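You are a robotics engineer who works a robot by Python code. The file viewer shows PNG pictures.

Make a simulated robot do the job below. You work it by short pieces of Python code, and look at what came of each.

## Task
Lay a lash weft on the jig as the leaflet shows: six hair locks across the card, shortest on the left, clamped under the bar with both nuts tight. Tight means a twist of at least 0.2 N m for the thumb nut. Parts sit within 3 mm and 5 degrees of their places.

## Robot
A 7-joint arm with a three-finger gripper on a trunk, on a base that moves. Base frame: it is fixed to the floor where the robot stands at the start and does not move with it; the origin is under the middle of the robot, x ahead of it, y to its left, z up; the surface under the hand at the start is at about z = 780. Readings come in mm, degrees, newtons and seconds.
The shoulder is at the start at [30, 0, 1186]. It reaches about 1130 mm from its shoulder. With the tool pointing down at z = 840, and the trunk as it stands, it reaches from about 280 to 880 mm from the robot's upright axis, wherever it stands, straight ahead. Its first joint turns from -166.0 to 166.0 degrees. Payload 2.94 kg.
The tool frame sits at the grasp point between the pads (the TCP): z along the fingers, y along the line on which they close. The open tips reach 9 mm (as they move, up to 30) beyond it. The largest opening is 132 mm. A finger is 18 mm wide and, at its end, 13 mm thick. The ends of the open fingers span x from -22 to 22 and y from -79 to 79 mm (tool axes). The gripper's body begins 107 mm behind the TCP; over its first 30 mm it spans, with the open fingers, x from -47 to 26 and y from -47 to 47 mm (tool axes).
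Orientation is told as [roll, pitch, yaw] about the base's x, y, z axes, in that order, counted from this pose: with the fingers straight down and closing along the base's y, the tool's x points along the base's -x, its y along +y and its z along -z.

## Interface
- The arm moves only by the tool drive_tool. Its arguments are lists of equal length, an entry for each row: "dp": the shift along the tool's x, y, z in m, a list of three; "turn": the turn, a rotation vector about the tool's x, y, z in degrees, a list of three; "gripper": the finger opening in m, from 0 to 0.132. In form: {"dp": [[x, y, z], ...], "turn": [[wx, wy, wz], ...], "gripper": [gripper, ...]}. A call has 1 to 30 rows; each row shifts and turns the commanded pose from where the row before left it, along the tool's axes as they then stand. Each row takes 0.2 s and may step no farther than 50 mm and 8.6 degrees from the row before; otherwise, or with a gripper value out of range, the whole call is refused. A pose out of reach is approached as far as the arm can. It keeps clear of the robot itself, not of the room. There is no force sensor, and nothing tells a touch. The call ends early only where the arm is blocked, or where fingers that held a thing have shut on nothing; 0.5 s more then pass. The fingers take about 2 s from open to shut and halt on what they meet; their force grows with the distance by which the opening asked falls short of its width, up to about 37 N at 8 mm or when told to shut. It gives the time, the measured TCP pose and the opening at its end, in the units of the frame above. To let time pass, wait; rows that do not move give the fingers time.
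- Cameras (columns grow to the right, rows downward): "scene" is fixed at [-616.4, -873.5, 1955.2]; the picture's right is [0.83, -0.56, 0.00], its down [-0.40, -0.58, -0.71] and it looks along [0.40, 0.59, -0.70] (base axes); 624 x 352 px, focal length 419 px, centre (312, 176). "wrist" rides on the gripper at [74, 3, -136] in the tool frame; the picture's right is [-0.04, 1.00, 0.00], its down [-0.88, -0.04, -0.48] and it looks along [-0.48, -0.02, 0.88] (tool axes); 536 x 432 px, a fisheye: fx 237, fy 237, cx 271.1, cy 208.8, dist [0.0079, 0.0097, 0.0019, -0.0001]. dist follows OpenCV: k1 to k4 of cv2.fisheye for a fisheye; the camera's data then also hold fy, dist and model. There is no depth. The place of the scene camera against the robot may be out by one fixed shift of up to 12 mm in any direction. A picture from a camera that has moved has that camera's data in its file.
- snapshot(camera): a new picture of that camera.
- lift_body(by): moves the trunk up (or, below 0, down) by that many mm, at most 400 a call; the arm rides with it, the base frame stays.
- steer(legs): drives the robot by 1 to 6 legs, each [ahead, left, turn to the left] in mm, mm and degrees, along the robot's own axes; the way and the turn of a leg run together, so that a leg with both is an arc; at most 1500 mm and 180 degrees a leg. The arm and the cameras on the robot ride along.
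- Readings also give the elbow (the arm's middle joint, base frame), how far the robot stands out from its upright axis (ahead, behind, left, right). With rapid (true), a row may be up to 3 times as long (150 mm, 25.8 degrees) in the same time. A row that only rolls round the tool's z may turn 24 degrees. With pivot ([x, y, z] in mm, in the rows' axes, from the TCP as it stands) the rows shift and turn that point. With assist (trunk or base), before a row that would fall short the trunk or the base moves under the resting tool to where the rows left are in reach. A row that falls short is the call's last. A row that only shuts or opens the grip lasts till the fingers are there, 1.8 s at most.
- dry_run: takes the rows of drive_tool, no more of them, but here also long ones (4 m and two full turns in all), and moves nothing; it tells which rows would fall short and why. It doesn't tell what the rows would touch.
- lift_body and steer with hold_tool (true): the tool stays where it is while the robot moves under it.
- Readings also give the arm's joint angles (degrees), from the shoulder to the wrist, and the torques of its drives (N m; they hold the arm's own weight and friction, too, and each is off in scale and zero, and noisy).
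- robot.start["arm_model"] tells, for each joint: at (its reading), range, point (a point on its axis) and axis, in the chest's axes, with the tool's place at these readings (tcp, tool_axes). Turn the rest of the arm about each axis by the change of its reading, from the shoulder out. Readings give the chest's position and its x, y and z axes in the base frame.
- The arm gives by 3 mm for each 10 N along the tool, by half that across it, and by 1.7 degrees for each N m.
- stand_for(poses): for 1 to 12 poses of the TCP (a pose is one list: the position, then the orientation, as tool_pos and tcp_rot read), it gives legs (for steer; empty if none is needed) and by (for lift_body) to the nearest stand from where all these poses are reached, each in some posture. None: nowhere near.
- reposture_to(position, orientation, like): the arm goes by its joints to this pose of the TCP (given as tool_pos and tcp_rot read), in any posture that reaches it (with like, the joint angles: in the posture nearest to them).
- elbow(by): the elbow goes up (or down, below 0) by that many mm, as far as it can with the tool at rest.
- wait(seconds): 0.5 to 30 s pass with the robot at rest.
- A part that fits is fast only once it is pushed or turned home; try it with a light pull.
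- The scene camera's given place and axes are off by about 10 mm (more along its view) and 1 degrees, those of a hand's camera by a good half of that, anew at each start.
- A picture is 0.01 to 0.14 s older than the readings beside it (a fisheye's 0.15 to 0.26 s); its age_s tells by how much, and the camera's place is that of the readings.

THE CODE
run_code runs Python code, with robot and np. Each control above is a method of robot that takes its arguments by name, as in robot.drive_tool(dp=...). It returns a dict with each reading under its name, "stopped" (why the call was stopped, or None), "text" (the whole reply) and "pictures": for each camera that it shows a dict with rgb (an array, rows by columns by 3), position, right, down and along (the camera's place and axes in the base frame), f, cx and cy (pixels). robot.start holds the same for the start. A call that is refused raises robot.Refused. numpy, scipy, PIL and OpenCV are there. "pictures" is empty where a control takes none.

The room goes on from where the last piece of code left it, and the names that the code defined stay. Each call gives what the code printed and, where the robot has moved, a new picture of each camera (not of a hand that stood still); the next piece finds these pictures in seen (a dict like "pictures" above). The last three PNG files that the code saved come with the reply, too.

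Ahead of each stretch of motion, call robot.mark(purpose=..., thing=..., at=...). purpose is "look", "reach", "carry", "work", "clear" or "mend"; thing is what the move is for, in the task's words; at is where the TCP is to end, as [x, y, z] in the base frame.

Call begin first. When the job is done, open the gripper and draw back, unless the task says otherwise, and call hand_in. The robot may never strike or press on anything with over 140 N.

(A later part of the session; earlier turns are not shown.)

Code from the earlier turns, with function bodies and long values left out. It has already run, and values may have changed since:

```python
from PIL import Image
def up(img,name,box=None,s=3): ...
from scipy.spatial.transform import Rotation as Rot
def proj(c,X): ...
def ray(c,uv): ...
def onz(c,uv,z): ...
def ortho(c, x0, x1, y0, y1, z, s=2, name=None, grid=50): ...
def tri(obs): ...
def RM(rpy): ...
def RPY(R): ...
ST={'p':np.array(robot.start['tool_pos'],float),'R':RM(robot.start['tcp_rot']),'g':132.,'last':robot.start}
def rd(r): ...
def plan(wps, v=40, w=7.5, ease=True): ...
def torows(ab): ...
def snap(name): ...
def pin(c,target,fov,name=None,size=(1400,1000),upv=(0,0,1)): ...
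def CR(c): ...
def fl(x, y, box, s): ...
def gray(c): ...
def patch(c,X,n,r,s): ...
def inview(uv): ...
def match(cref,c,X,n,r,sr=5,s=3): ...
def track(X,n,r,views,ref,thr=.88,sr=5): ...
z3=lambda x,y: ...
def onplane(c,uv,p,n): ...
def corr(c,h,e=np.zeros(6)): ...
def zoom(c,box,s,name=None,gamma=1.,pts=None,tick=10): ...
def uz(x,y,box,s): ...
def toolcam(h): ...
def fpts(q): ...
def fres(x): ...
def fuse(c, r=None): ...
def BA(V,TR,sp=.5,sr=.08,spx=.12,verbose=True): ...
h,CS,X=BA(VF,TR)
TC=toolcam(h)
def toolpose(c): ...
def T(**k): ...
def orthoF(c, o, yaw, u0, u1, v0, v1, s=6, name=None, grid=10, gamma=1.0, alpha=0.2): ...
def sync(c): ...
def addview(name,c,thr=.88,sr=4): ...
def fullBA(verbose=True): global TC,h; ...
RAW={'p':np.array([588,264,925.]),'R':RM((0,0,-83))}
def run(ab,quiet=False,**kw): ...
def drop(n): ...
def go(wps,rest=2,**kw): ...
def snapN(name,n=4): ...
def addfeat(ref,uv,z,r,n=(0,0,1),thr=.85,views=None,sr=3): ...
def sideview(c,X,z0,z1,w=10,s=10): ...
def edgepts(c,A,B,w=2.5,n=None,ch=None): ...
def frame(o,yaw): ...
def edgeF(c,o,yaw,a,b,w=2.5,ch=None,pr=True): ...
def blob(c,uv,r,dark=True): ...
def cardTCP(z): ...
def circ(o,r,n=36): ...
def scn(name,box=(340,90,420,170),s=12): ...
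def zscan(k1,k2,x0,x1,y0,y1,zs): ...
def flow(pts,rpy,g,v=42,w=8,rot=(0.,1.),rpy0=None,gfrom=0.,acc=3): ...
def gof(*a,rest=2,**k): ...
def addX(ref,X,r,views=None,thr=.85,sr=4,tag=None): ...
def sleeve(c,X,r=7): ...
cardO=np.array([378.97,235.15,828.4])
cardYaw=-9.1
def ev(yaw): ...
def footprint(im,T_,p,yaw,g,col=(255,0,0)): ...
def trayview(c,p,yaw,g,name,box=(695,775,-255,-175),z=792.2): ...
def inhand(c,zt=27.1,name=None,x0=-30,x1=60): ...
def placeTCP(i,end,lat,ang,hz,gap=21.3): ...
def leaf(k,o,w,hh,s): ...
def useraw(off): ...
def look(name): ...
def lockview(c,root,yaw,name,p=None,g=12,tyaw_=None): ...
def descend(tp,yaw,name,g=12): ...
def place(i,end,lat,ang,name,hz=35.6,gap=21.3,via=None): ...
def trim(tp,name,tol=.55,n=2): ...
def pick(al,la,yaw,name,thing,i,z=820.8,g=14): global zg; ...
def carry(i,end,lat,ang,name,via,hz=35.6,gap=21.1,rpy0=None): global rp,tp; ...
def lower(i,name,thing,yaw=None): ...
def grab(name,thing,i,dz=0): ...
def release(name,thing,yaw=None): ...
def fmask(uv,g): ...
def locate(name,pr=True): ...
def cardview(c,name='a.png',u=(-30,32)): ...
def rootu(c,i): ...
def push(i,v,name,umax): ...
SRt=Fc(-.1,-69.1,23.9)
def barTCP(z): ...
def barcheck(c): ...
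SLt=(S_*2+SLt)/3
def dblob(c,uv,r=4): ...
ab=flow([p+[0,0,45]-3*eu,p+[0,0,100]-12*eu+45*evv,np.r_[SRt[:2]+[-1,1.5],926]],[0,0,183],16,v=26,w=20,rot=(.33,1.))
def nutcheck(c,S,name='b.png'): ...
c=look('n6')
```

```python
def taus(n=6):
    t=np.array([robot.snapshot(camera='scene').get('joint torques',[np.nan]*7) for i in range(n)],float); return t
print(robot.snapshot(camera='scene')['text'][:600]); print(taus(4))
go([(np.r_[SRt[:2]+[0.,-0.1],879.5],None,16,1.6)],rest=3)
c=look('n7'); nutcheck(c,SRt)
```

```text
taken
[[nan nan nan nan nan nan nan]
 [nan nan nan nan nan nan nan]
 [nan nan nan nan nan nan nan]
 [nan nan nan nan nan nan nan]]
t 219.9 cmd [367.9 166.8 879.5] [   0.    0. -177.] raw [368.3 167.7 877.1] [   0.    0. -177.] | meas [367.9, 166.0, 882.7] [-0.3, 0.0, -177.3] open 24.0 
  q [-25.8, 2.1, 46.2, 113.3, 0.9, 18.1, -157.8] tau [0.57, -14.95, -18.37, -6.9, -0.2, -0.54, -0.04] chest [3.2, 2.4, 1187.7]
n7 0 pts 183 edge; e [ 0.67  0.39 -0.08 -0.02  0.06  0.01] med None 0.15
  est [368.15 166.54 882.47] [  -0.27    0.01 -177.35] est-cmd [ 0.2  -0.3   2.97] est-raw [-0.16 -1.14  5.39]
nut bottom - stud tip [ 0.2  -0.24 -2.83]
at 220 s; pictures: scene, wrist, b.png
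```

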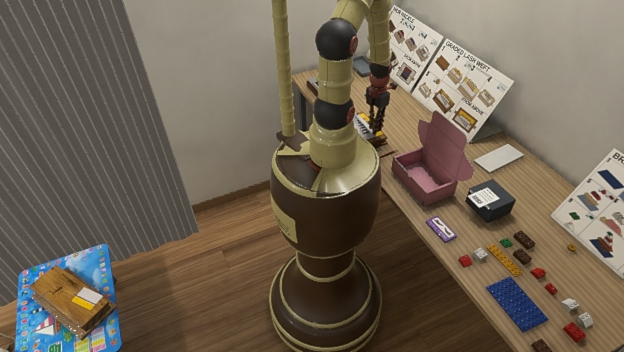

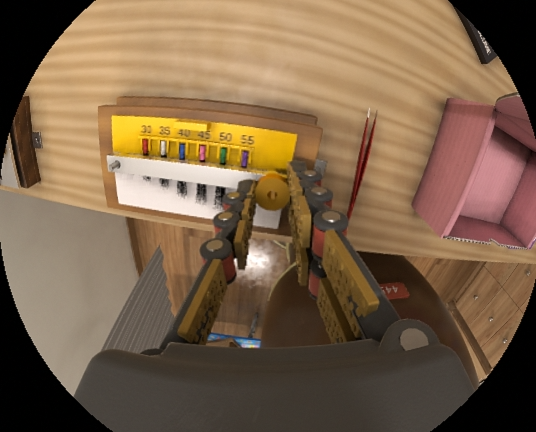

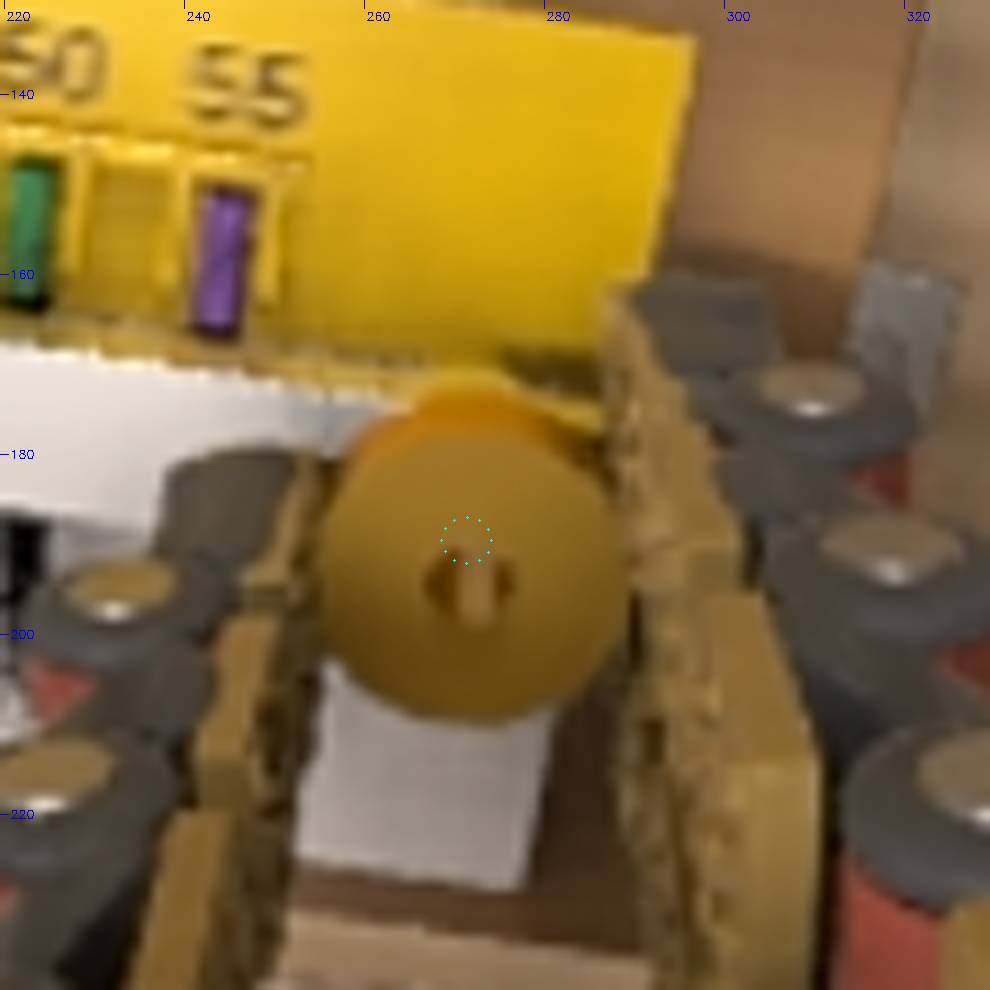

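```python
def rows_exec(rows,quiet=False,**kw):
    r=robot.drive_tool(**rows,**kw)
    for d,t in zip(rows['dp'],rows['turn']):
        dd=RAW['R']@np.array(d)*1000; RAW['p']=RAW['p']+dd; ST['p']=ST['p']+dd; RAW['R']=RAW['R']@Rot.from_rotvec(np.radians(t)).as_matrix()
    ST['R']=RAW['R'].copy(); ST['g']=rows['gripper'][-1]*1000; ST['last']=r
    if r['stopped']:
        print('STOPPED',r['text']); ST['p']=np.array(r['tool_pos'],float); ST['R']=RM(r['tcp_rot']); RAW['p']=ST['p'].copy(); RAW['R']=ST['R'].copy(); raise RuntimeError('stopped')
    if not quiet:
        lag=(r['tcp_rot'][2]-RPY(RAW['R'])[2]+180)%360-180
        print('t',r['time'],'raw',RAW['p'].round(1),RPY(RAW['R']).round(1),'| meas',r['tool_pos'],r['tcp_rot'],'lag %.1f'%lag,'open',r['opening'],'\n  q',r['joint angles'],'tau',r['joint torques'])
    return r
def roll(deg,w=23.5,rest=1,quiet=False):
    n=int(np.ceil(abs(deg)/w)); 
    return rows_exec(dict(dp=[[0,0,0]]*(n+rest),turn=[[0,0,deg/n]]*n+[[0,0,0]]*rest,gripper=[ST['g']/1000]*(n+rest)),quiet)
robot.mark(purpose='work',thing='thumb nut',at=[float(SRt[0]),float(SRt[1]),872])
roll(102,w=17,rest=3)
c=look('n8'); nutcheck(c,SRt)
```

```text
t 221.8 raw [368.3 167.7 877.1] [ 0.  0. 81.] | meas [367.7, 165.6, 882.2] [-0.3, 0.2, 81.0] lag 0.0 open 24.0 
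  q [-26.2, 1.8, 46.5, 113.2, -0.6, 18.2, -54.2] tau [-1.17, -15.5, -17.64, -5.21, -0.02, 0.17, 0.04]
n8 52 pts 62 edge; e [ 1.12  1.24 -0.01 -0.    0.07 -0.2 ] med 0.13 0.21
  est [368.65 167.03 882.74] [-0.12  0.22 80.82] est-cmd [0.51 0.49 0.27] est-raw [ 0.35 -0.65  5.67]
nut bottom - stud tip [ 0.76 -0.04 -2.56]
at 222 s; pictures: scene, wrist, b.png
```

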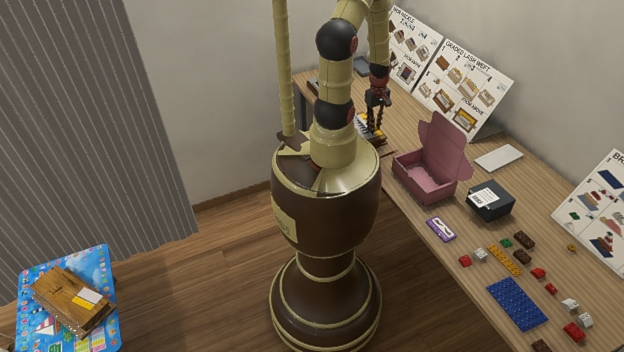

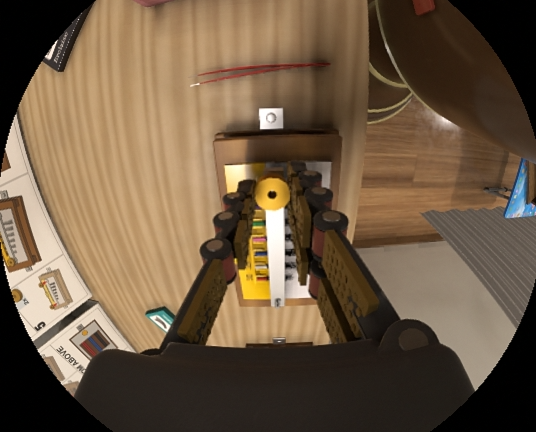

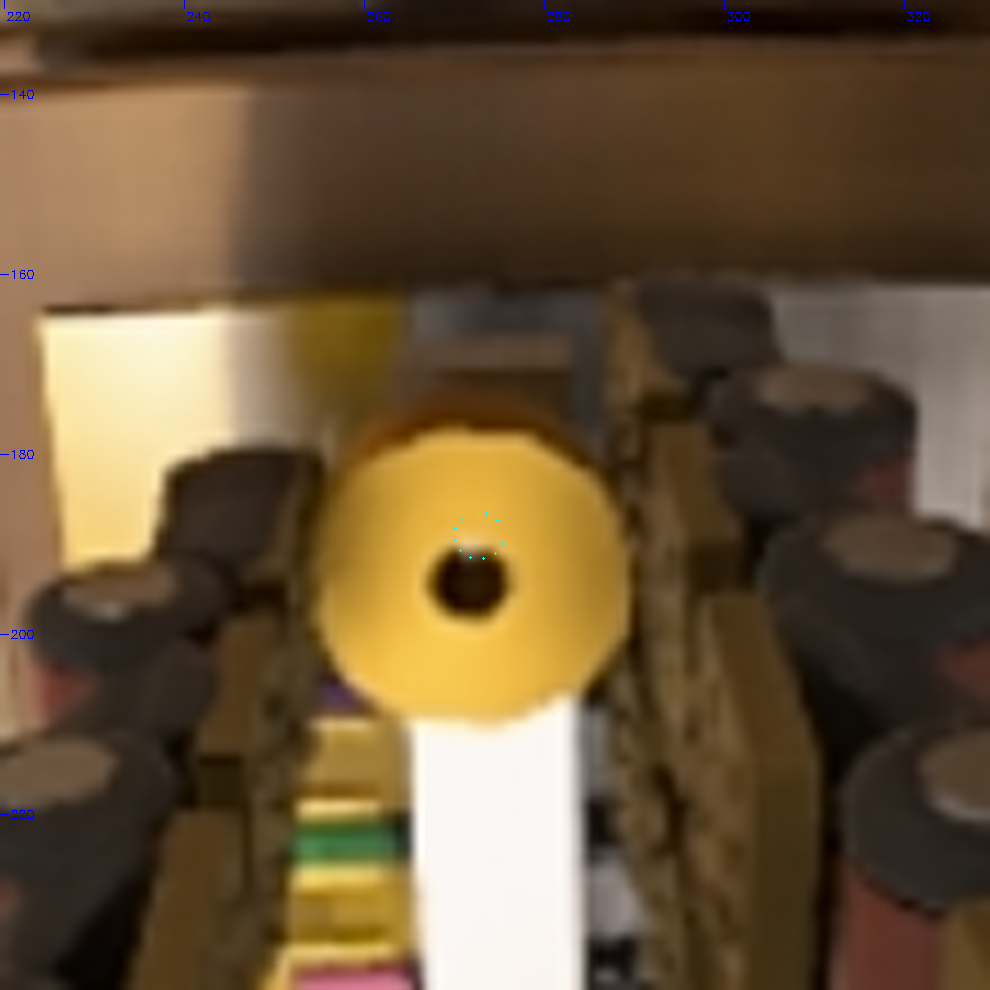

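```python
roll(218,w=22,rest=3)
c=look('n9'); nutcheck(c,SRt)
```

```text
t 224.6 raw [368.3 167.7 877.1] [   0.    0. -137.] | meas [367.2, 165.2, 880.3] [0.0, -0.2, -137.2] lag -0.2 open 24.0 
  q [-26.3, 1.6, 47.2, 112.7, -0.4, 18.5, 163.8] tau [-0.56, -18.62, -21.16, -7.84, 0.09, -0.62, 0.09]
n9 7 pts 208 edge; e [ 0.48  0.37  0.28 -0.09 -0.04 -0.23] med 0.34 0.07
  est [366.82 165.71 880.82] [   0.1    -0.21 -137.4 ] est-cmd [-1.83 -1.32 -1.92] est-raw [-1.48 -1.96  3.75]
nut bottom - stud tip [-1.17 -1.35 -4.48]
at 225 s; pictures: scene, wrist, b.png
```

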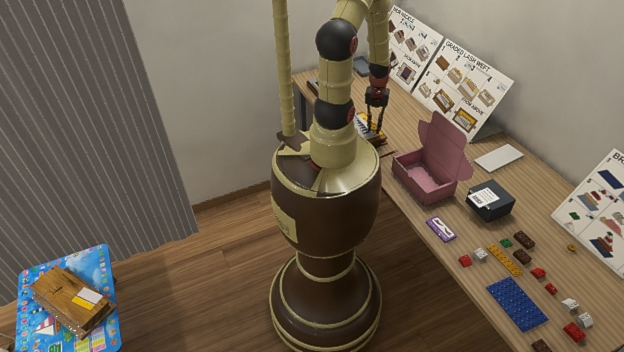

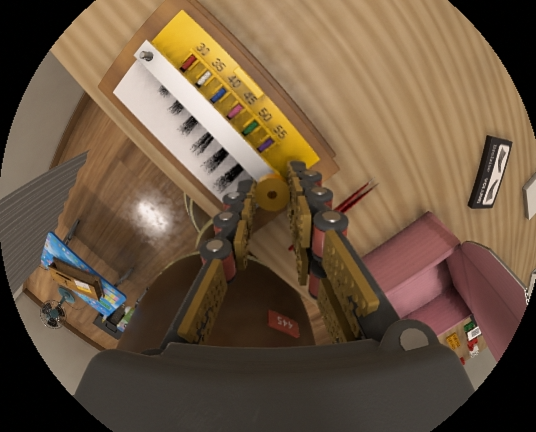

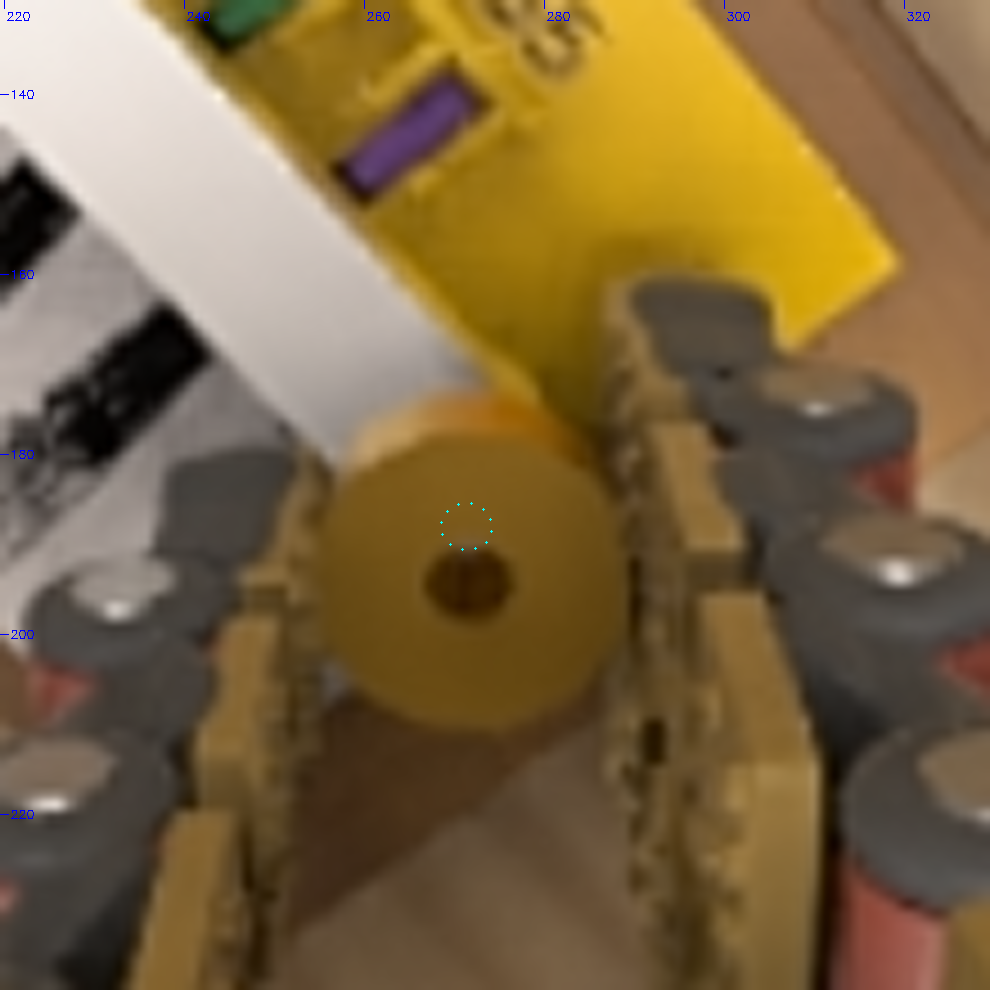

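```python
go([(ST['p']+[0.3,0.3,3.8],None,16,2)],rest=3)
c=look('n10'); nutcheck(c,SRt)
orthoF(c,cardO,cardYaw,-70,70,-115,115,6,'a.png',gamma=1,grid=10);
```

```text
t 225.6 cmd [367.1 166.  884.6] [   0.    0. -137.] raw [368.6 168.  880.9] [   0.    0. -137.] | meas [367.8, 166.2, 884.4] [0.0, 0.1, -136.9] open 24.0 
  q [-26.2, 1.1, 46.9, 113.0, -0.1, 18.7, 163.2] tau [-0.6, -17.33, -19.68, -6.0, -0.07, 0.1, -0.01] chest [3.8, 2.3, 1188.4]
n10 7 pts 202 edge; e [ 0.35 -0.01  0.86 -0.01 -0.02 -0.06] med 0.2 0.07
  est [367.72 166.52 885.04] [   0.04    0.06 -136.98] est-cmd [0.6  0.51 0.43] est-raw [-0.88 -1.45  4.17]
nut bottom - stud tip [-0.18 -0.41 -0.26]
at 226 s; pictures: scene, wrist, b.png, a.png
```

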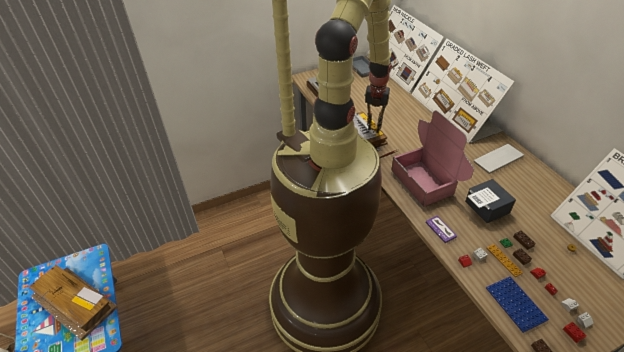

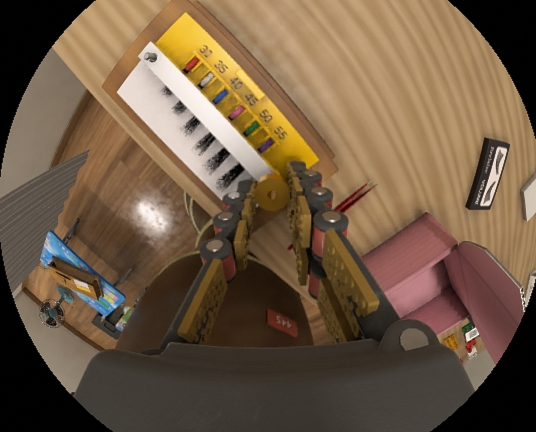

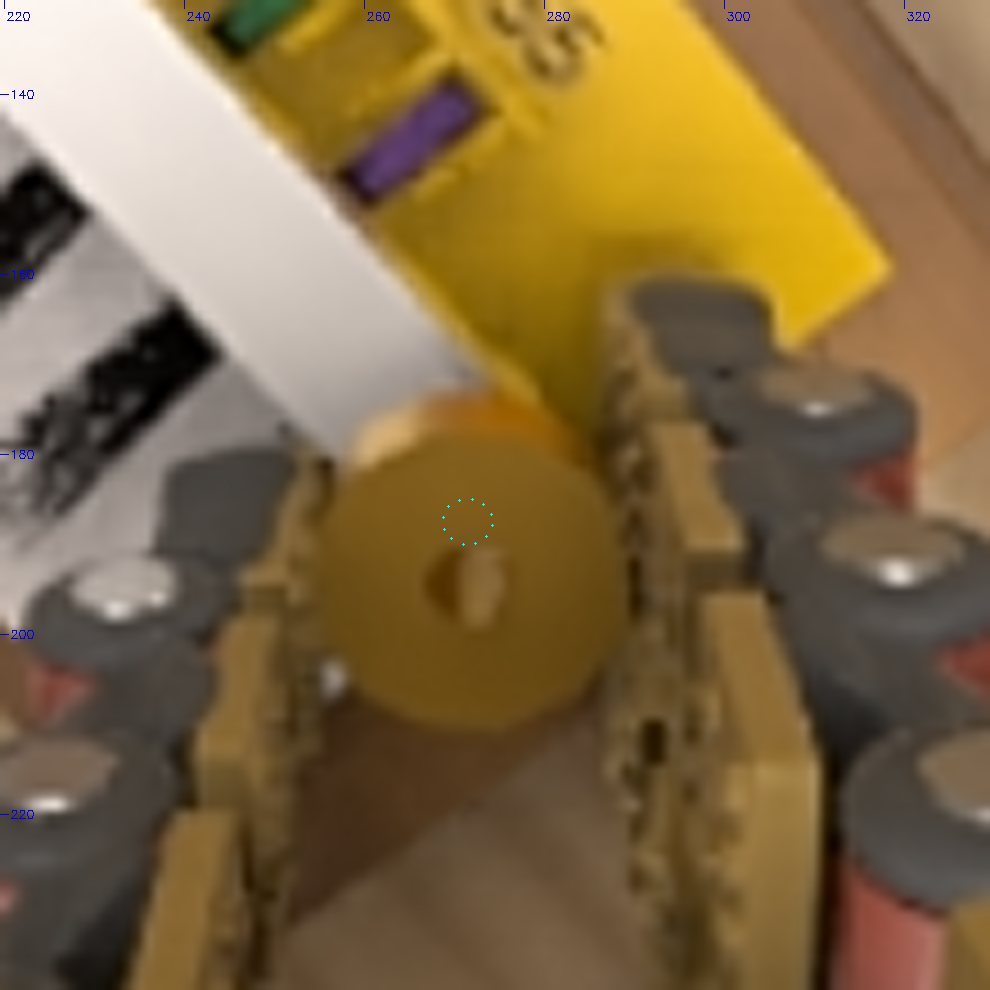

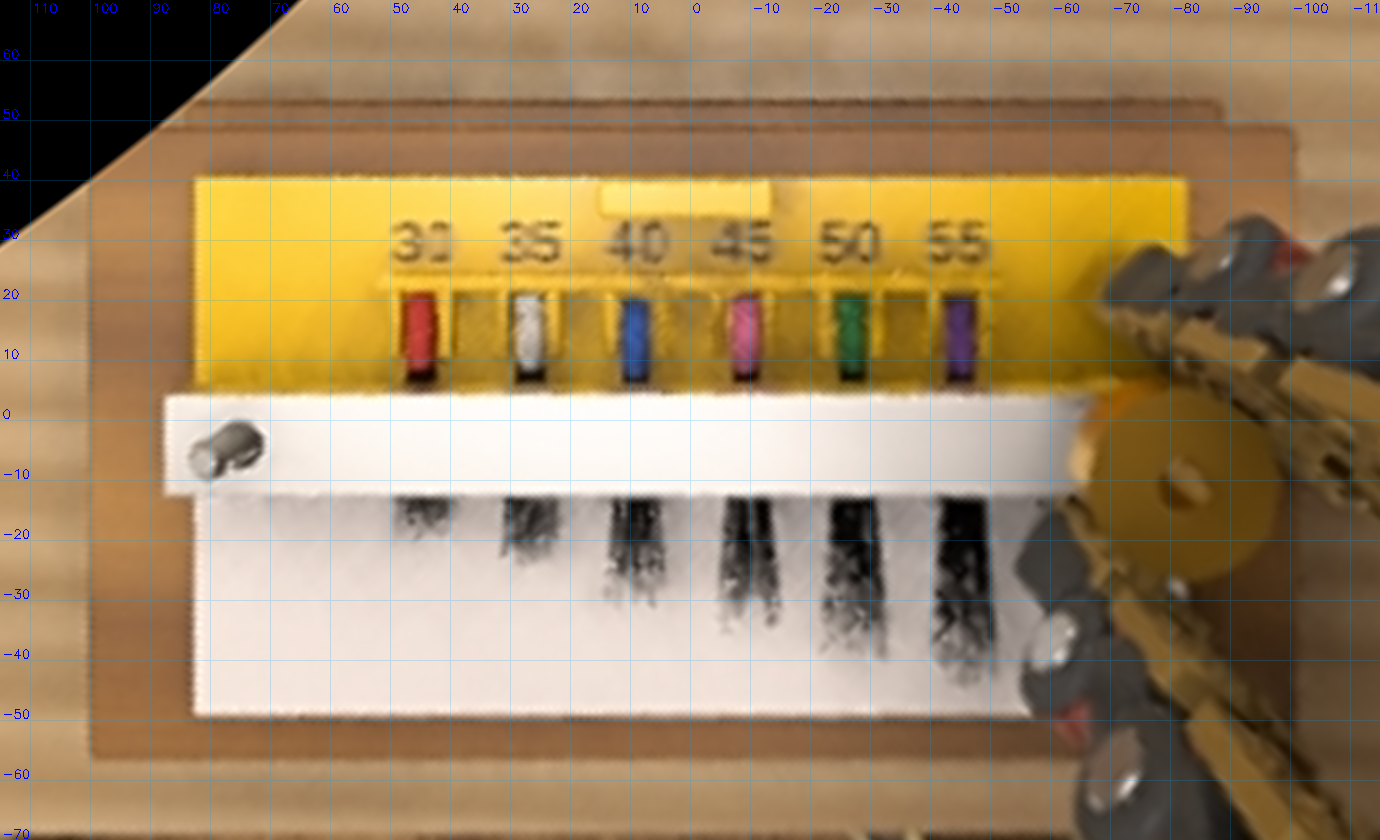

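```python
AM=robot.start['arm_model']
def jac(r,off=31):
    q=np.radians(np.array(r['joint angles'])-np.array(AM['at'])); P=np.array(AM['point'],float); A=np.array(AM['axis'],float); tcp=np.array(AM['tcp'],float)+off*np.array(AM['tool_axes'])[2]
    for i in range(7):
        Ri=Rot.from_rotvec(A[i]*q[i]).as_matrix(); o=P[i].copy()
        P[i+1:]=(P[i+1:]-o)@Ri.T+o; A[i+1:]=A[i+1:]@Ri.T; tcp=Ri@(tcp-o)+o
    return np.cross(A,(tcp-P)/1000),A
TAU0=np.array([-0.35,-17.6,-19.75,-6.15,-0.02,0.19,0.0])
def force(r=None,t0=None):
    r=r or ST['last']; J,A=jac(r); d=np.array(r['joint torques'])-(TAU0 if t0 is None else t0); sg=np.array([.25,.35,.25,.15,.06,.06,.035])
    M=np.c_[J,A[:,2]]
    F=np.linalg.lstsq(-M/sg[:,None],d/sg,rcond=None)[0]; print('  force on nut',F[:3].round(1),'twist %.2f'%F[3]); return F
def rawgo(p,g=None,step=2,rest=3,quiet=False):
    return go([(ST['p']+np.array(p)-RAW['p'],None,g,step)],rest=rest,quiet=quiet)
robot.mark(purpose='work',thing='thumb nut',at=[float(SRt[0]),float(SRt[1]),878])
rawgo([367.9,167.4,880.3],rest=0,quiet=True); rawgo([367.9,167.4,875.5])
force(); c=look('n11'); nutcheck(c,SRt)
```

```text
t 227.4 cmd [367.  165.9 879.7] [   0.    0. -137.] raw [367.9 167.4 875.5] [   0.    0. -137.] | meas [366.1, 166.1, 878.3] [-0.1, 0.0, -136.9] open 24.0 
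  q [-26.1, 1.7, 47.3, 112.7, 0.0, 18.2, 163.0] tau [-0.36, -18.23, -21.29, -8.21, -0.09, -0.55, 0.0] chest [3.3, 2.0, 1188.3]
  force on nut [-2.5 -0.9 -0.3] twist -0.01
n11 6 pts 210 edge; e [ 1.    0.07  0.58 -0.01 -0.   -0.03] med 0.19 0.07
  est [366.83 165.64 879.26] [  -0.01   -0.06 -136.93] est-cmd [-0.19 -0.3  -0.41] est-raw [-1.07 -1.76  3.76]
nut bottom - stud tip [-1.14 -1.31 -6.04]
at 227 s; pictures: scene, wrist, b.png
```

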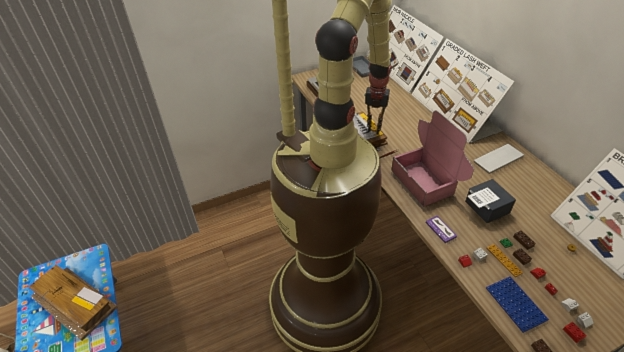

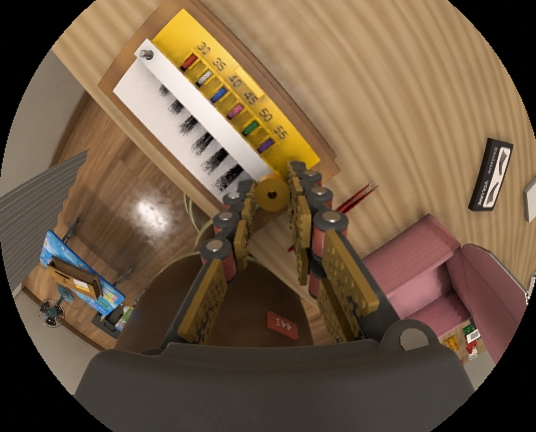

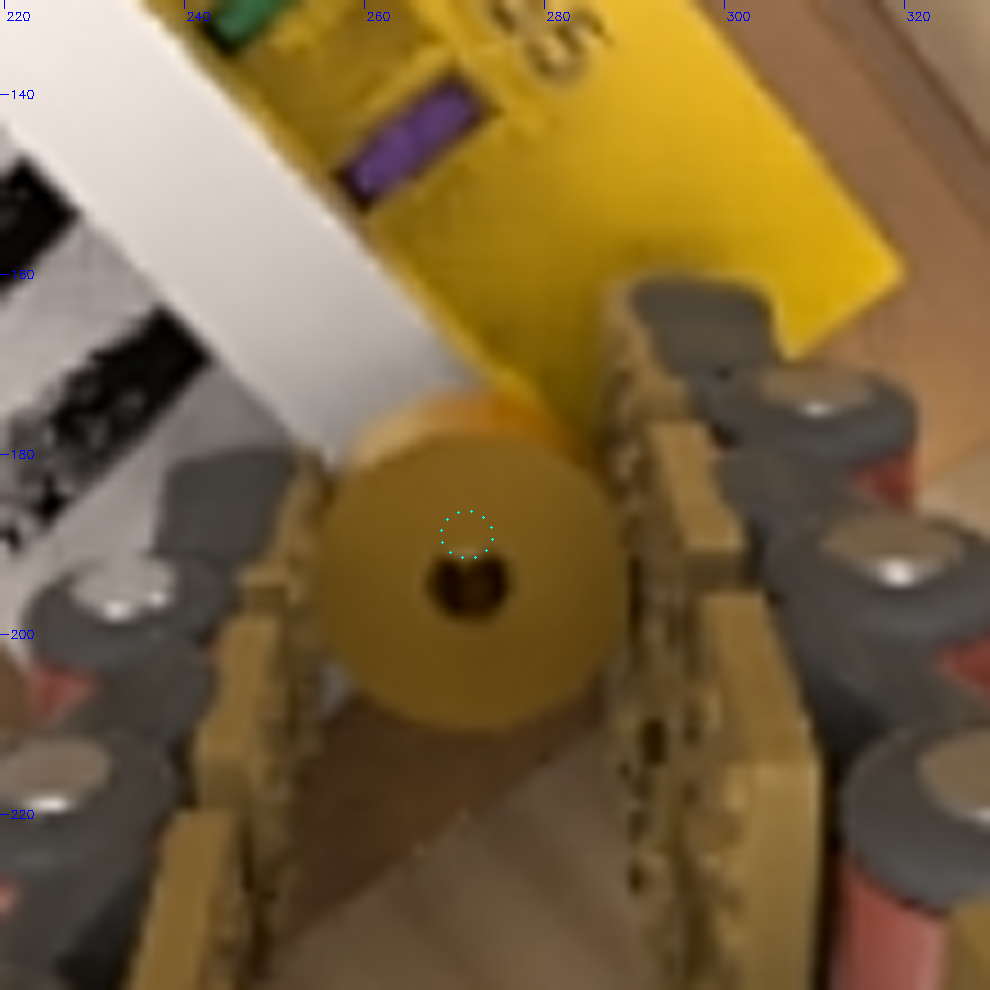

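```python
rawgo([367.1,167.1,872.3],step=1.7)
force(); c=look('n12'); nutcheck(c,SRt)
```

```text
t 228.5 cmd [366.  165.3 876.1] [   0.    0. -137.] raw [367.1 167.1 872.3] [   0.    0. -137.] | meas [365.6, 164.5, 874.2] [-0.1, 0.0, -136.9] open 24.0 
  q [-26.1, 2.1, 47.7, 112.5, 0.0, 17.5, 163.0] tau [0.12, -18.34, -21.97, -8.45, 0.02, -0.6, -0.05] chest [3.3, 2.1, 1188.4]
  force on nut [-2.7 -0.9 -1.3] twist -0.02
n12 7 pts 212 edge; e [ 0.42  0.16  0.82 -0.02 -0.04 -0.05] med 0.18 0.07
  est [366.24 165.3  875.45] [  -0.03    0.01 -136.94] est-cmd [ 0.21 -0.04 -0.61] est-raw [-0.86 -1.8   3.15]
nut bottom - stud tip [-1.71 -1.62 -9.85]
at 229 s; pictures: scene, wrist, b.png
```

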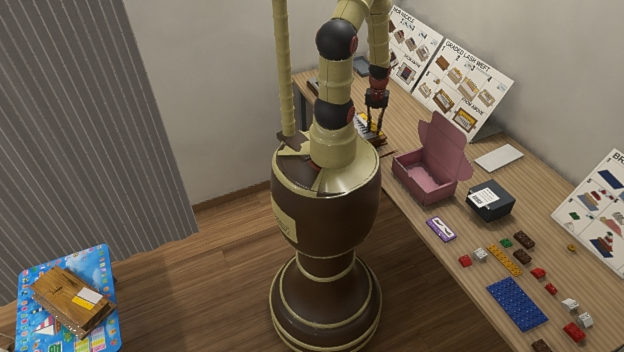

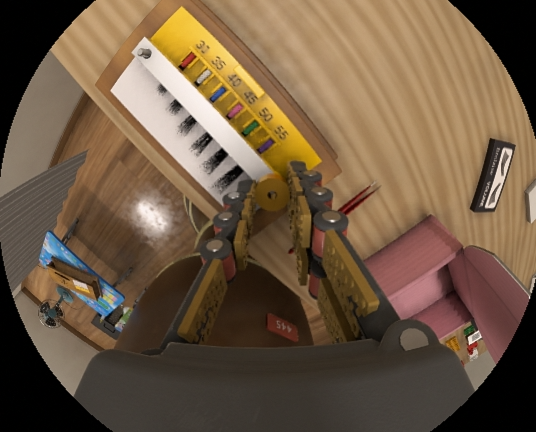

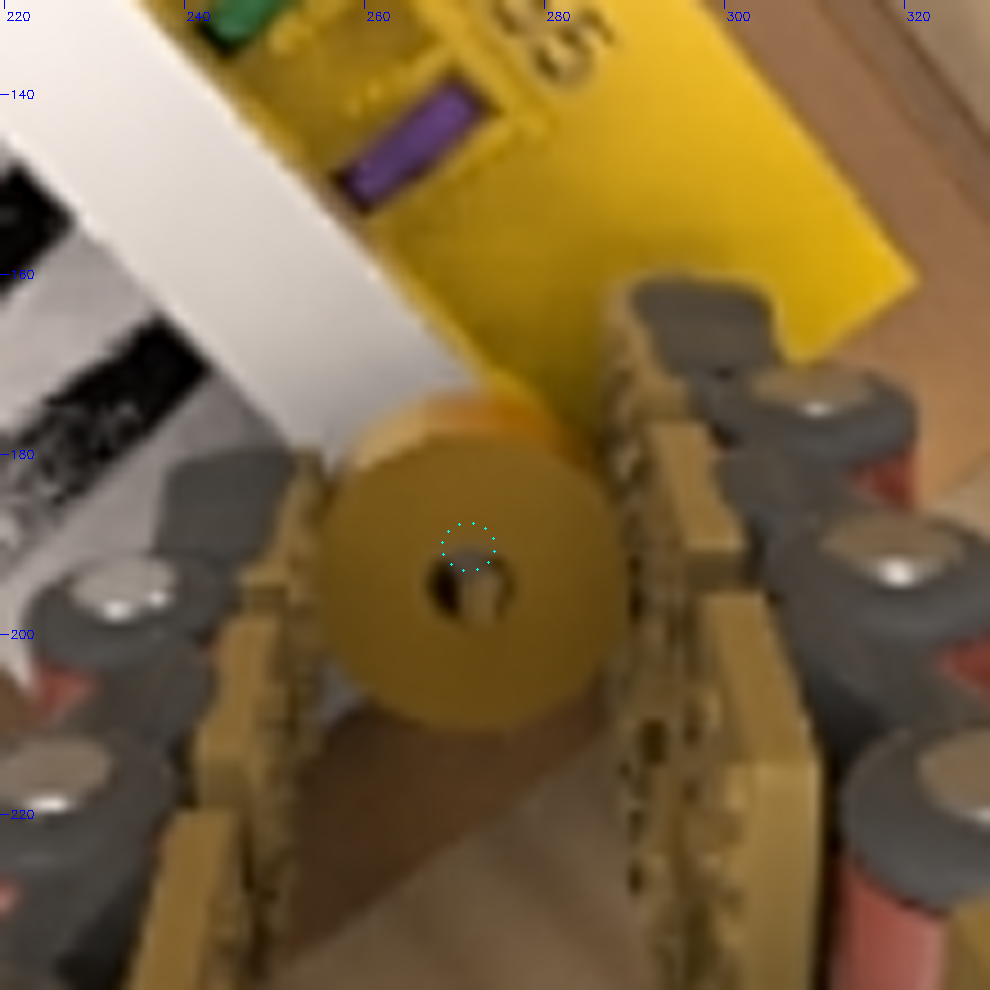

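```python
tiles=[]
for k in ('n5','n7','n8','n9','n10','n12'):
    cc=CS[k]; u,v=proj(cc,SLt).round().astype(int); tiles.append(zoom(cc,(u-12,v-12,u+12,v+12),10,None,.8,proj(cc,circ(SLt,2.1,12)),tick=10))
t2=[zoom(CS[k],(260,182,284,206),10,None,.6,proj(CS[k],circ(SRt,2.1,12)),tick=10) for k in ('n5','n7','n8','n9','n10','n12')]
t3=[zoom(CS[k],(248,168,296,216),5,None,.7,None,tick=10) for k in ('n5','n7','n8','n9','n10','n12')]
Image.fromarray(np.vstack([np.hstack(tiles),np.hstack(t2),np.hstack(t3)])).save('a.png')
zoom(c,(260,182,284,206),40,'b.png',.6,None,tick=2)
print(TC,h)
```

```text
{'position': array([  71.76147043,    2.72046071, -132.82079482]), 'right': array([-0.0393724 ,  0.99922223,  0.00218118]), 'down': array([-0.87827021, -0.03356532, -0.47698512]), 'along': array([-0.47654092, -0.02069571,  0.87890866]), 'f': 237.0, 'cx': 271.1, 'cy': 208.8, 'fy': 237.0, 'dist': array([ 0.0079,  0.0097,  0.0019, -0.0001]), 'model': 'fisheye', 'age_s': 0.196, 'rgb': array([[[2, 0, 0],
        [0, 0, 0],
        [0, 0, 0],
        ...,
        [0, 0, 0],
        [0, 0, 0],
        [0, 1, 0]],

       [[1, 0, 0],
        [0, 0, 0],
        [0, 0, 0],
        ...,
        [0, 0, 0],
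        [0, 1, 0],
        [0, 1, 0]],

       [[0, 0, 0],
        [0, 0, 0],
        [1, 0, 0],
        ...,
        [0, 0, 0],
        [0, 0, 0],
        [0, 0, 0]],

       ...,

       [[0, 0, 0],
        [0, 0, 0],
        [0, 0, 0],
        ...,
        [0, 0, 0],
        [0, 0, 0],
        [0, 0, 0]],

       [[0, 0, 0],
        [1, 1, 1],
        [1, 1, 0],
        ...,
        [1, 0, 1],
        [0, 0, 0],
        [0, 1, 0]],

       [[1, 1, 0],
        [0, 0, 0],
        [0, 0, 0],
        ...,
        [0, 0, 0],
        [0, 0, 0],
        [1, 2, 1]]], shape=(432, 536, 3), dtype=uint8), 'g': array([[0.6666667 , 0.        , 0.        , ..., 0.        , 0.        , 0.33333334],
       [0.33333334, 0.        , 0.        , ..., 0.        , 0.33333334, 0.33333334],
       [0.        , 0.        , 0.33333334, ..., 0.        , 0.        , 0.        ],
       ...,
       [0.        , 0.        , 0.        , ..., 0.        , 0.        , 0.        ],
       [0.        , 1.        , 0.6666667 , ..., 0.6666667 , 0.        , 0.33333334],
       [0.6666667 , 0.        , 0.        , ..., 0.        , 0.        , 1.3333334 ]], shape=(432, 536), dtype=float32)} [-0.37929349  0.41660877  4.18164092 -0.06212584 -0.02170441 -0.24867064]
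at 229 s; pictures: a.png, b.png
```

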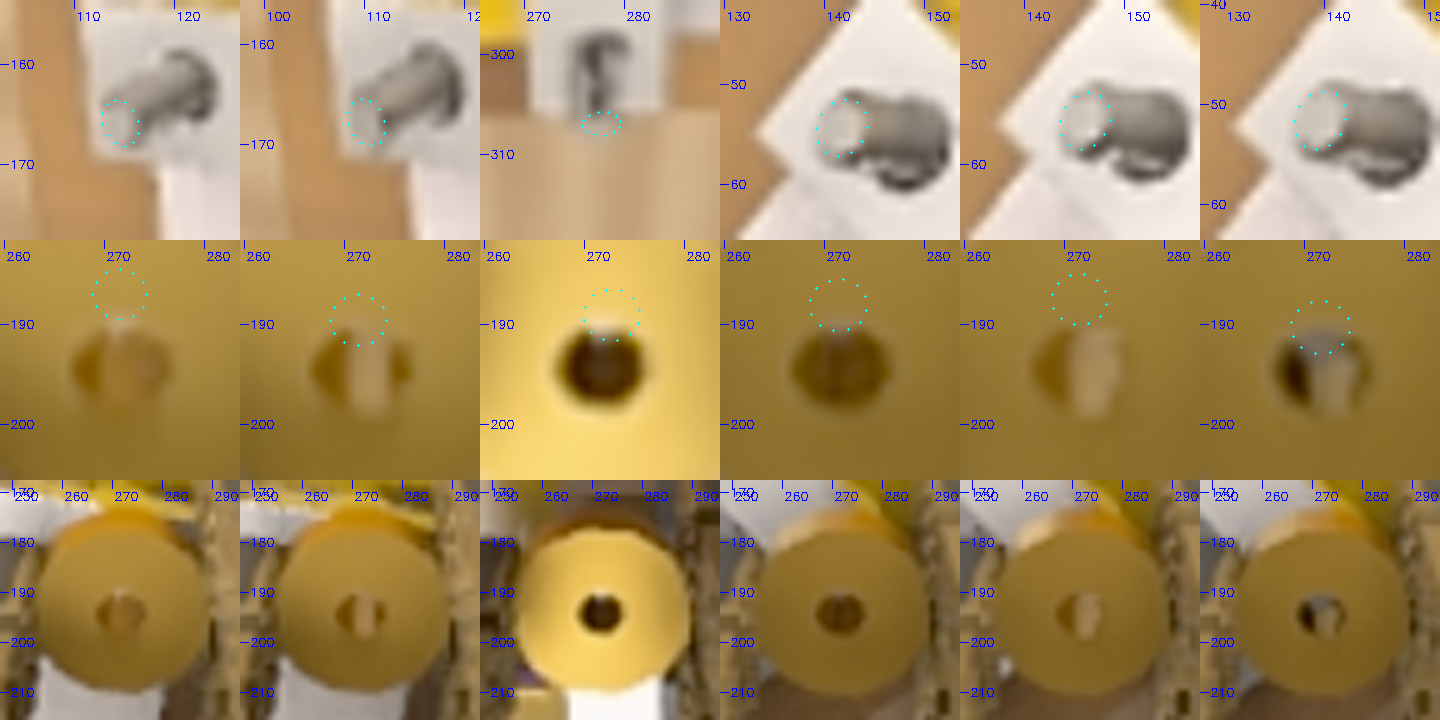

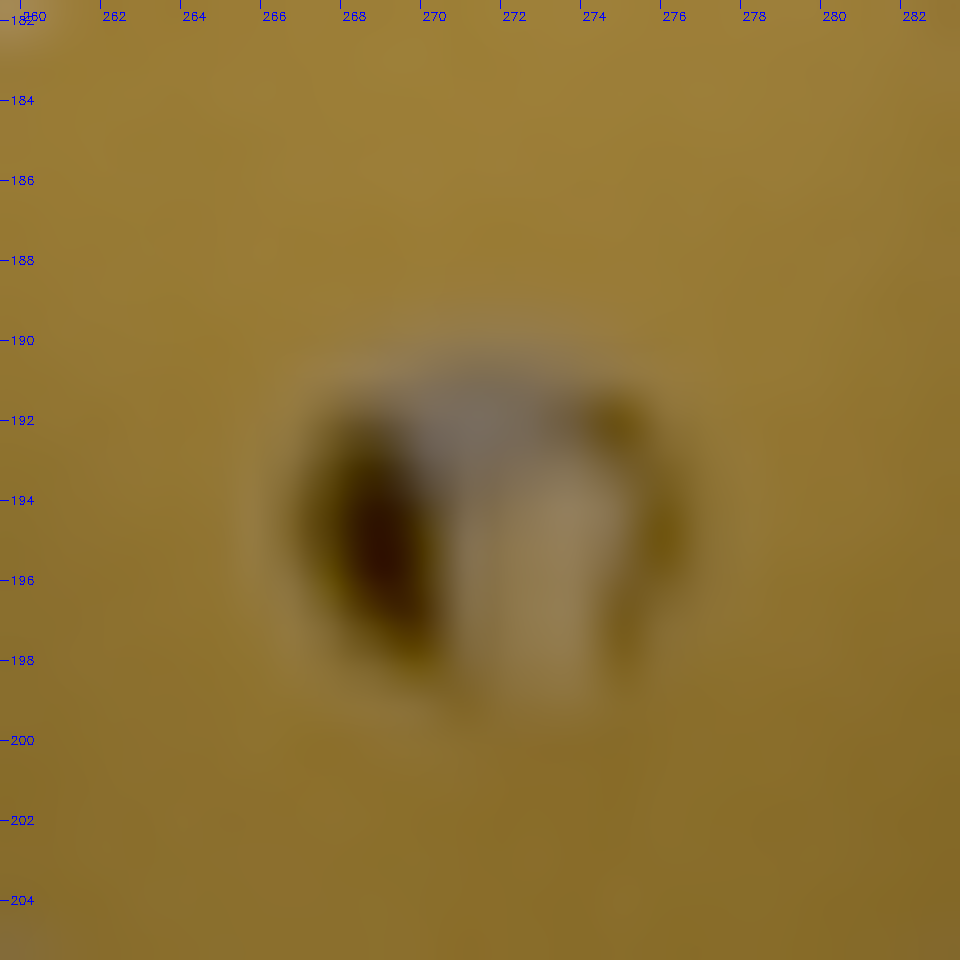

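```python
rawgo([366.7,166.9,869.5],step=1.5)
force(); c=look('n13'); nutcheck(c,SRt)
```

```text
t 229.6 cmd [365.8 165.1 872.6] [   0.    0. -137.] raw [366.7 166.9 869.5] [   0.    0. -137.] | meas [365.5, 164.5, 874.2] [-0.1, 0.1, -136.9] open 24.0 
  q [-26.1, 2.2, 47.7, 112.4, 0.1, 17.6, 162.9] tau [-0.4, -15.53, -18.86, -7.56, -0.07, -1.06, 0.01] chest [2.3, 1.1, 1188.7]
  force on nut [-3.9 -1.7  9.1] twist -0.00
n13 7 pts 212 edge; e [ 0.44  0.2   0.73 -0.03 -0.03 -0.05] med 0.19 0.07
  est [366.18 165.28 875.35] [  -0.03    0.07 -136.93] est-cmd [0.34 0.19 2.7 ] est-raw [-0.52 -1.62  5.85]
nut bottom - stud tip [-1.75 -1.61 -9.95]
at 230 s; pictures: scene, wrist, b.png
```

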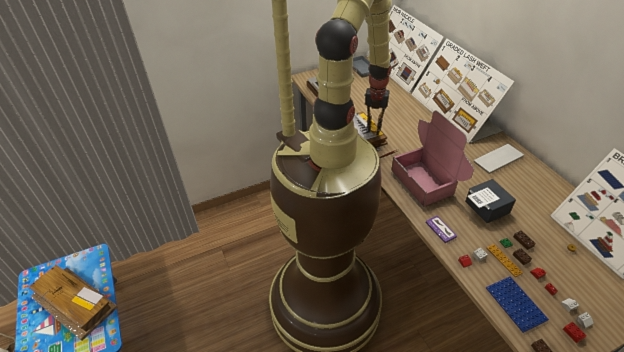

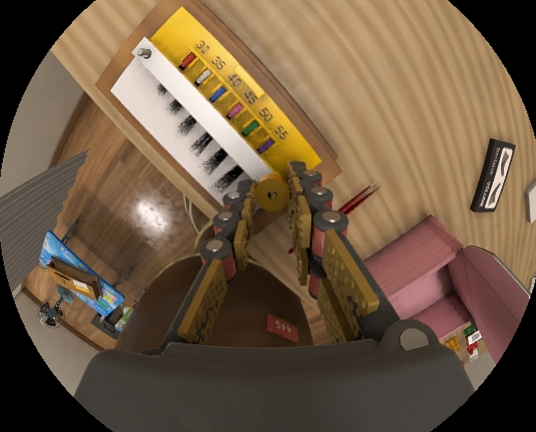

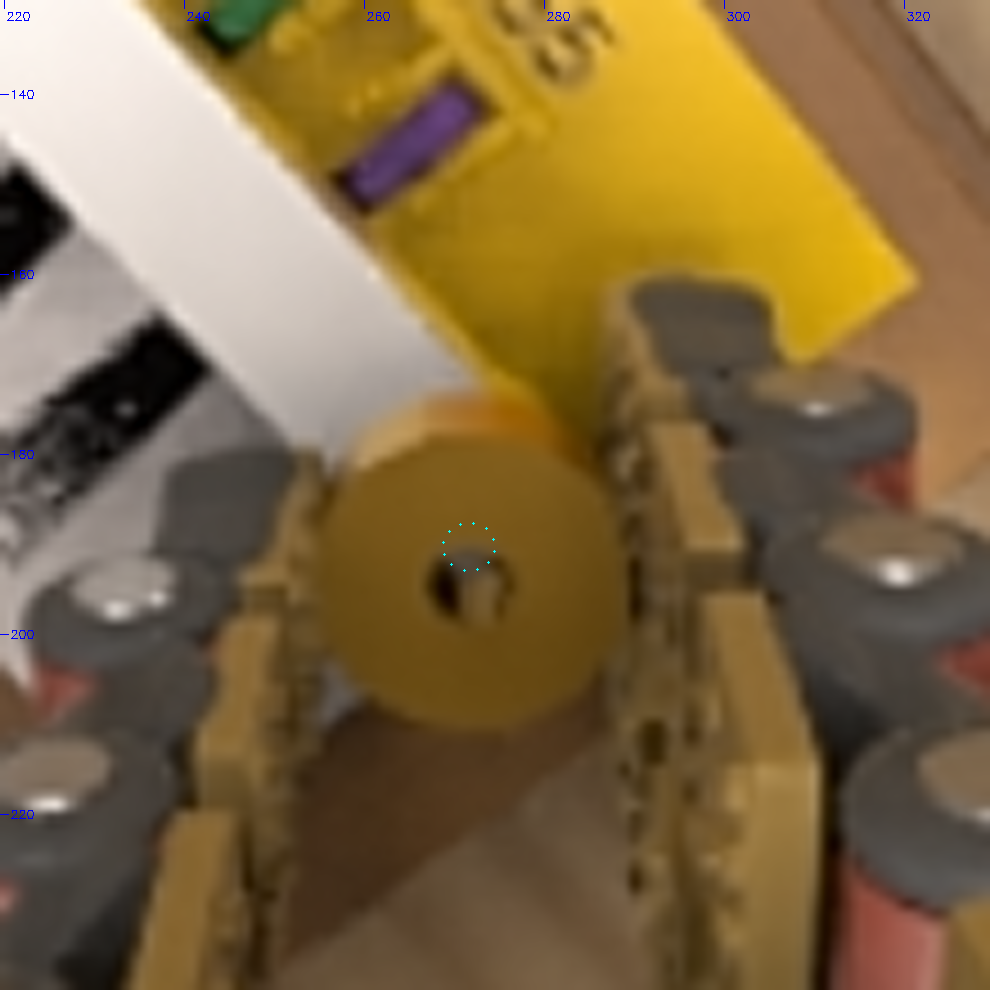

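```python
rawgo([366.7,166.9,871.3],rest=0,quiet=True)
go([(ST['p'],None,35)],rest=2)
force(); c=look('n14'); nutcheck(c,SRt)
def nutfit(c,S,z0,rr=12.8):
    # fit the top rim (far half, away from camera) and hole on planes
    return orthoF(c,np.r_[S[:2],z0],RPY(ST['Rm'])[2]+180,-20,20,-20,20,20,'a.png',2,.7)
nutfit(c,SRt,854);
```

```text
t 231.4 cmd [366.2 165.3 877.2] [   0.    0. -137.] raw [366.7 166.9 871.3] [   0.    0. -137.] | meas [366.0, 164.6, 873.7] [-0.1, 0.0, -136.9] open 35.0 
  q [-26.1, 2.1, 47.7, 112.5, -0.1, 17.5, 163.1] tau [-0.38, -17.09, -19.49, -5.97, -0.05, 0.24, -0.04] chest [4.6, 1.0, 1189.6]
  force on nut [0.1 0.  0.7] twist -0.04
n14 7 pts 215 edge; e [ 0.52  0.09  0.66 -0.02 -0.04 -0.03] med 0.22 0.08
  est [366.55 165.53 874.81] [  -0.     -0.04 -136.94] est-cmd [ 0.37  0.25 -2.34] est-raw [-0.15 -1.37  3.51]
nut bottom - stud tip [ -1.41  -1.42 -10.49]
at 231 s; pictures: scene, wrist, b.png, a.png
```

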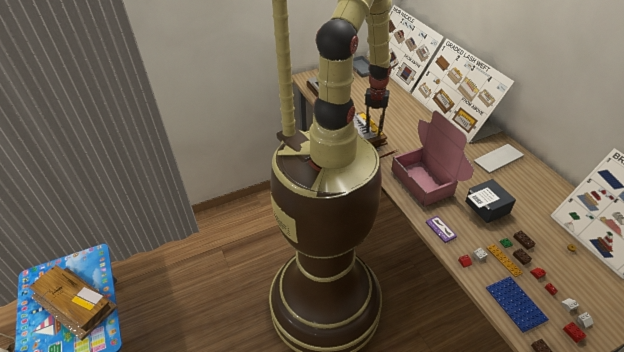

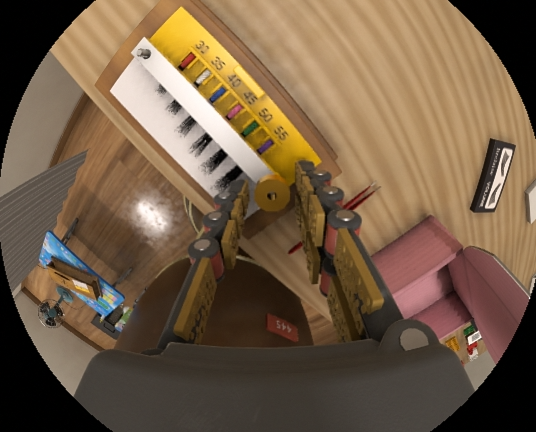

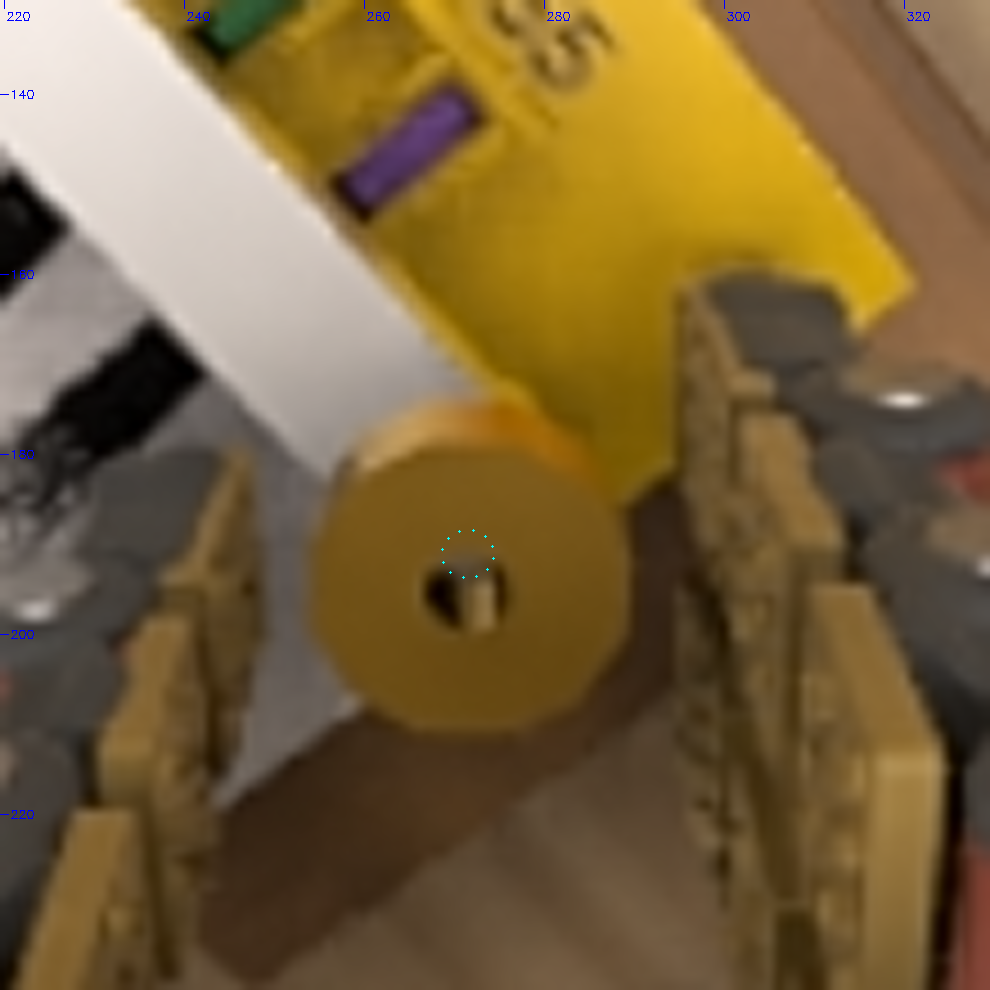

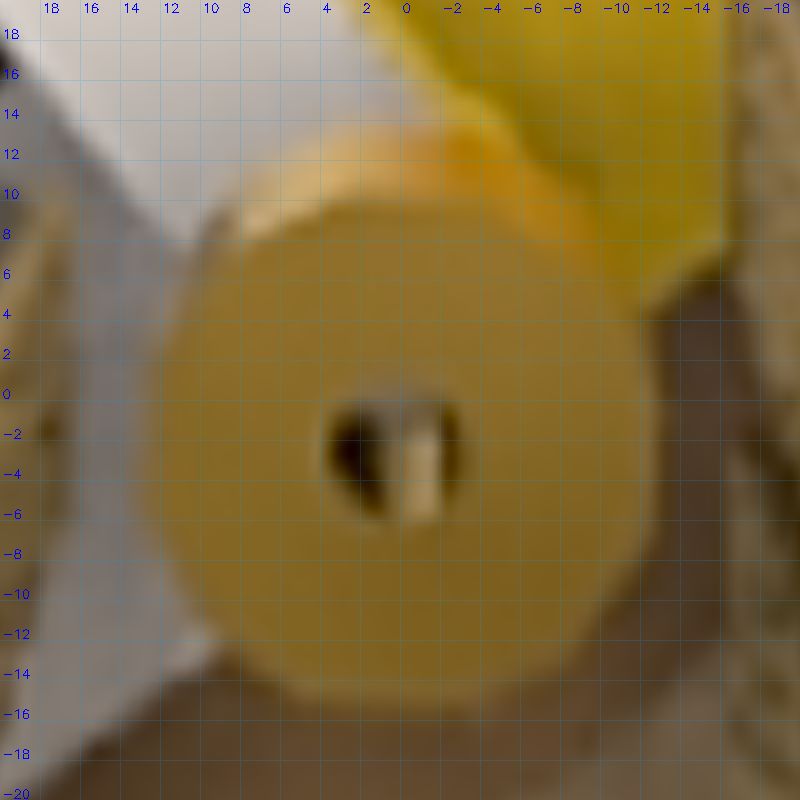

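```python
roll(-188,rest=2)
c=look('n15'); nutcheck(c,SRt); nutfit(c,SRt,854);
```

```text
t 233.6 raw [366.7 166.9 871.3] [ 0.  0. 51.] | meas [367.0, 164.2, 874.1] [0.1, 0.1, 51.1] lag 0.1 open 35.0 
  q [-26.1, 2.7, 47.1, 112.8, 0.2, 17.3, -25.2] tau [-0.08, -16.75, -19.05, -5.91, -0.09, 0.16, 0.04]
n15 46 pts 109 edge; e [ 0.47  1.74  0.55  0.01  0.03 -0.25] med 0.19 0.14
  est [367.39 166.76 874.74] [ 0.15  0.09 50.87] est-cmd [ 0.85  1.23 -0.07] est-raw [ 0.69 -0.14  3.44]
nut bottom - stud tip [ -0.65  -0.16 -10.56]
at 234 s; pictures: scene, wrist, b.png, a.png
```

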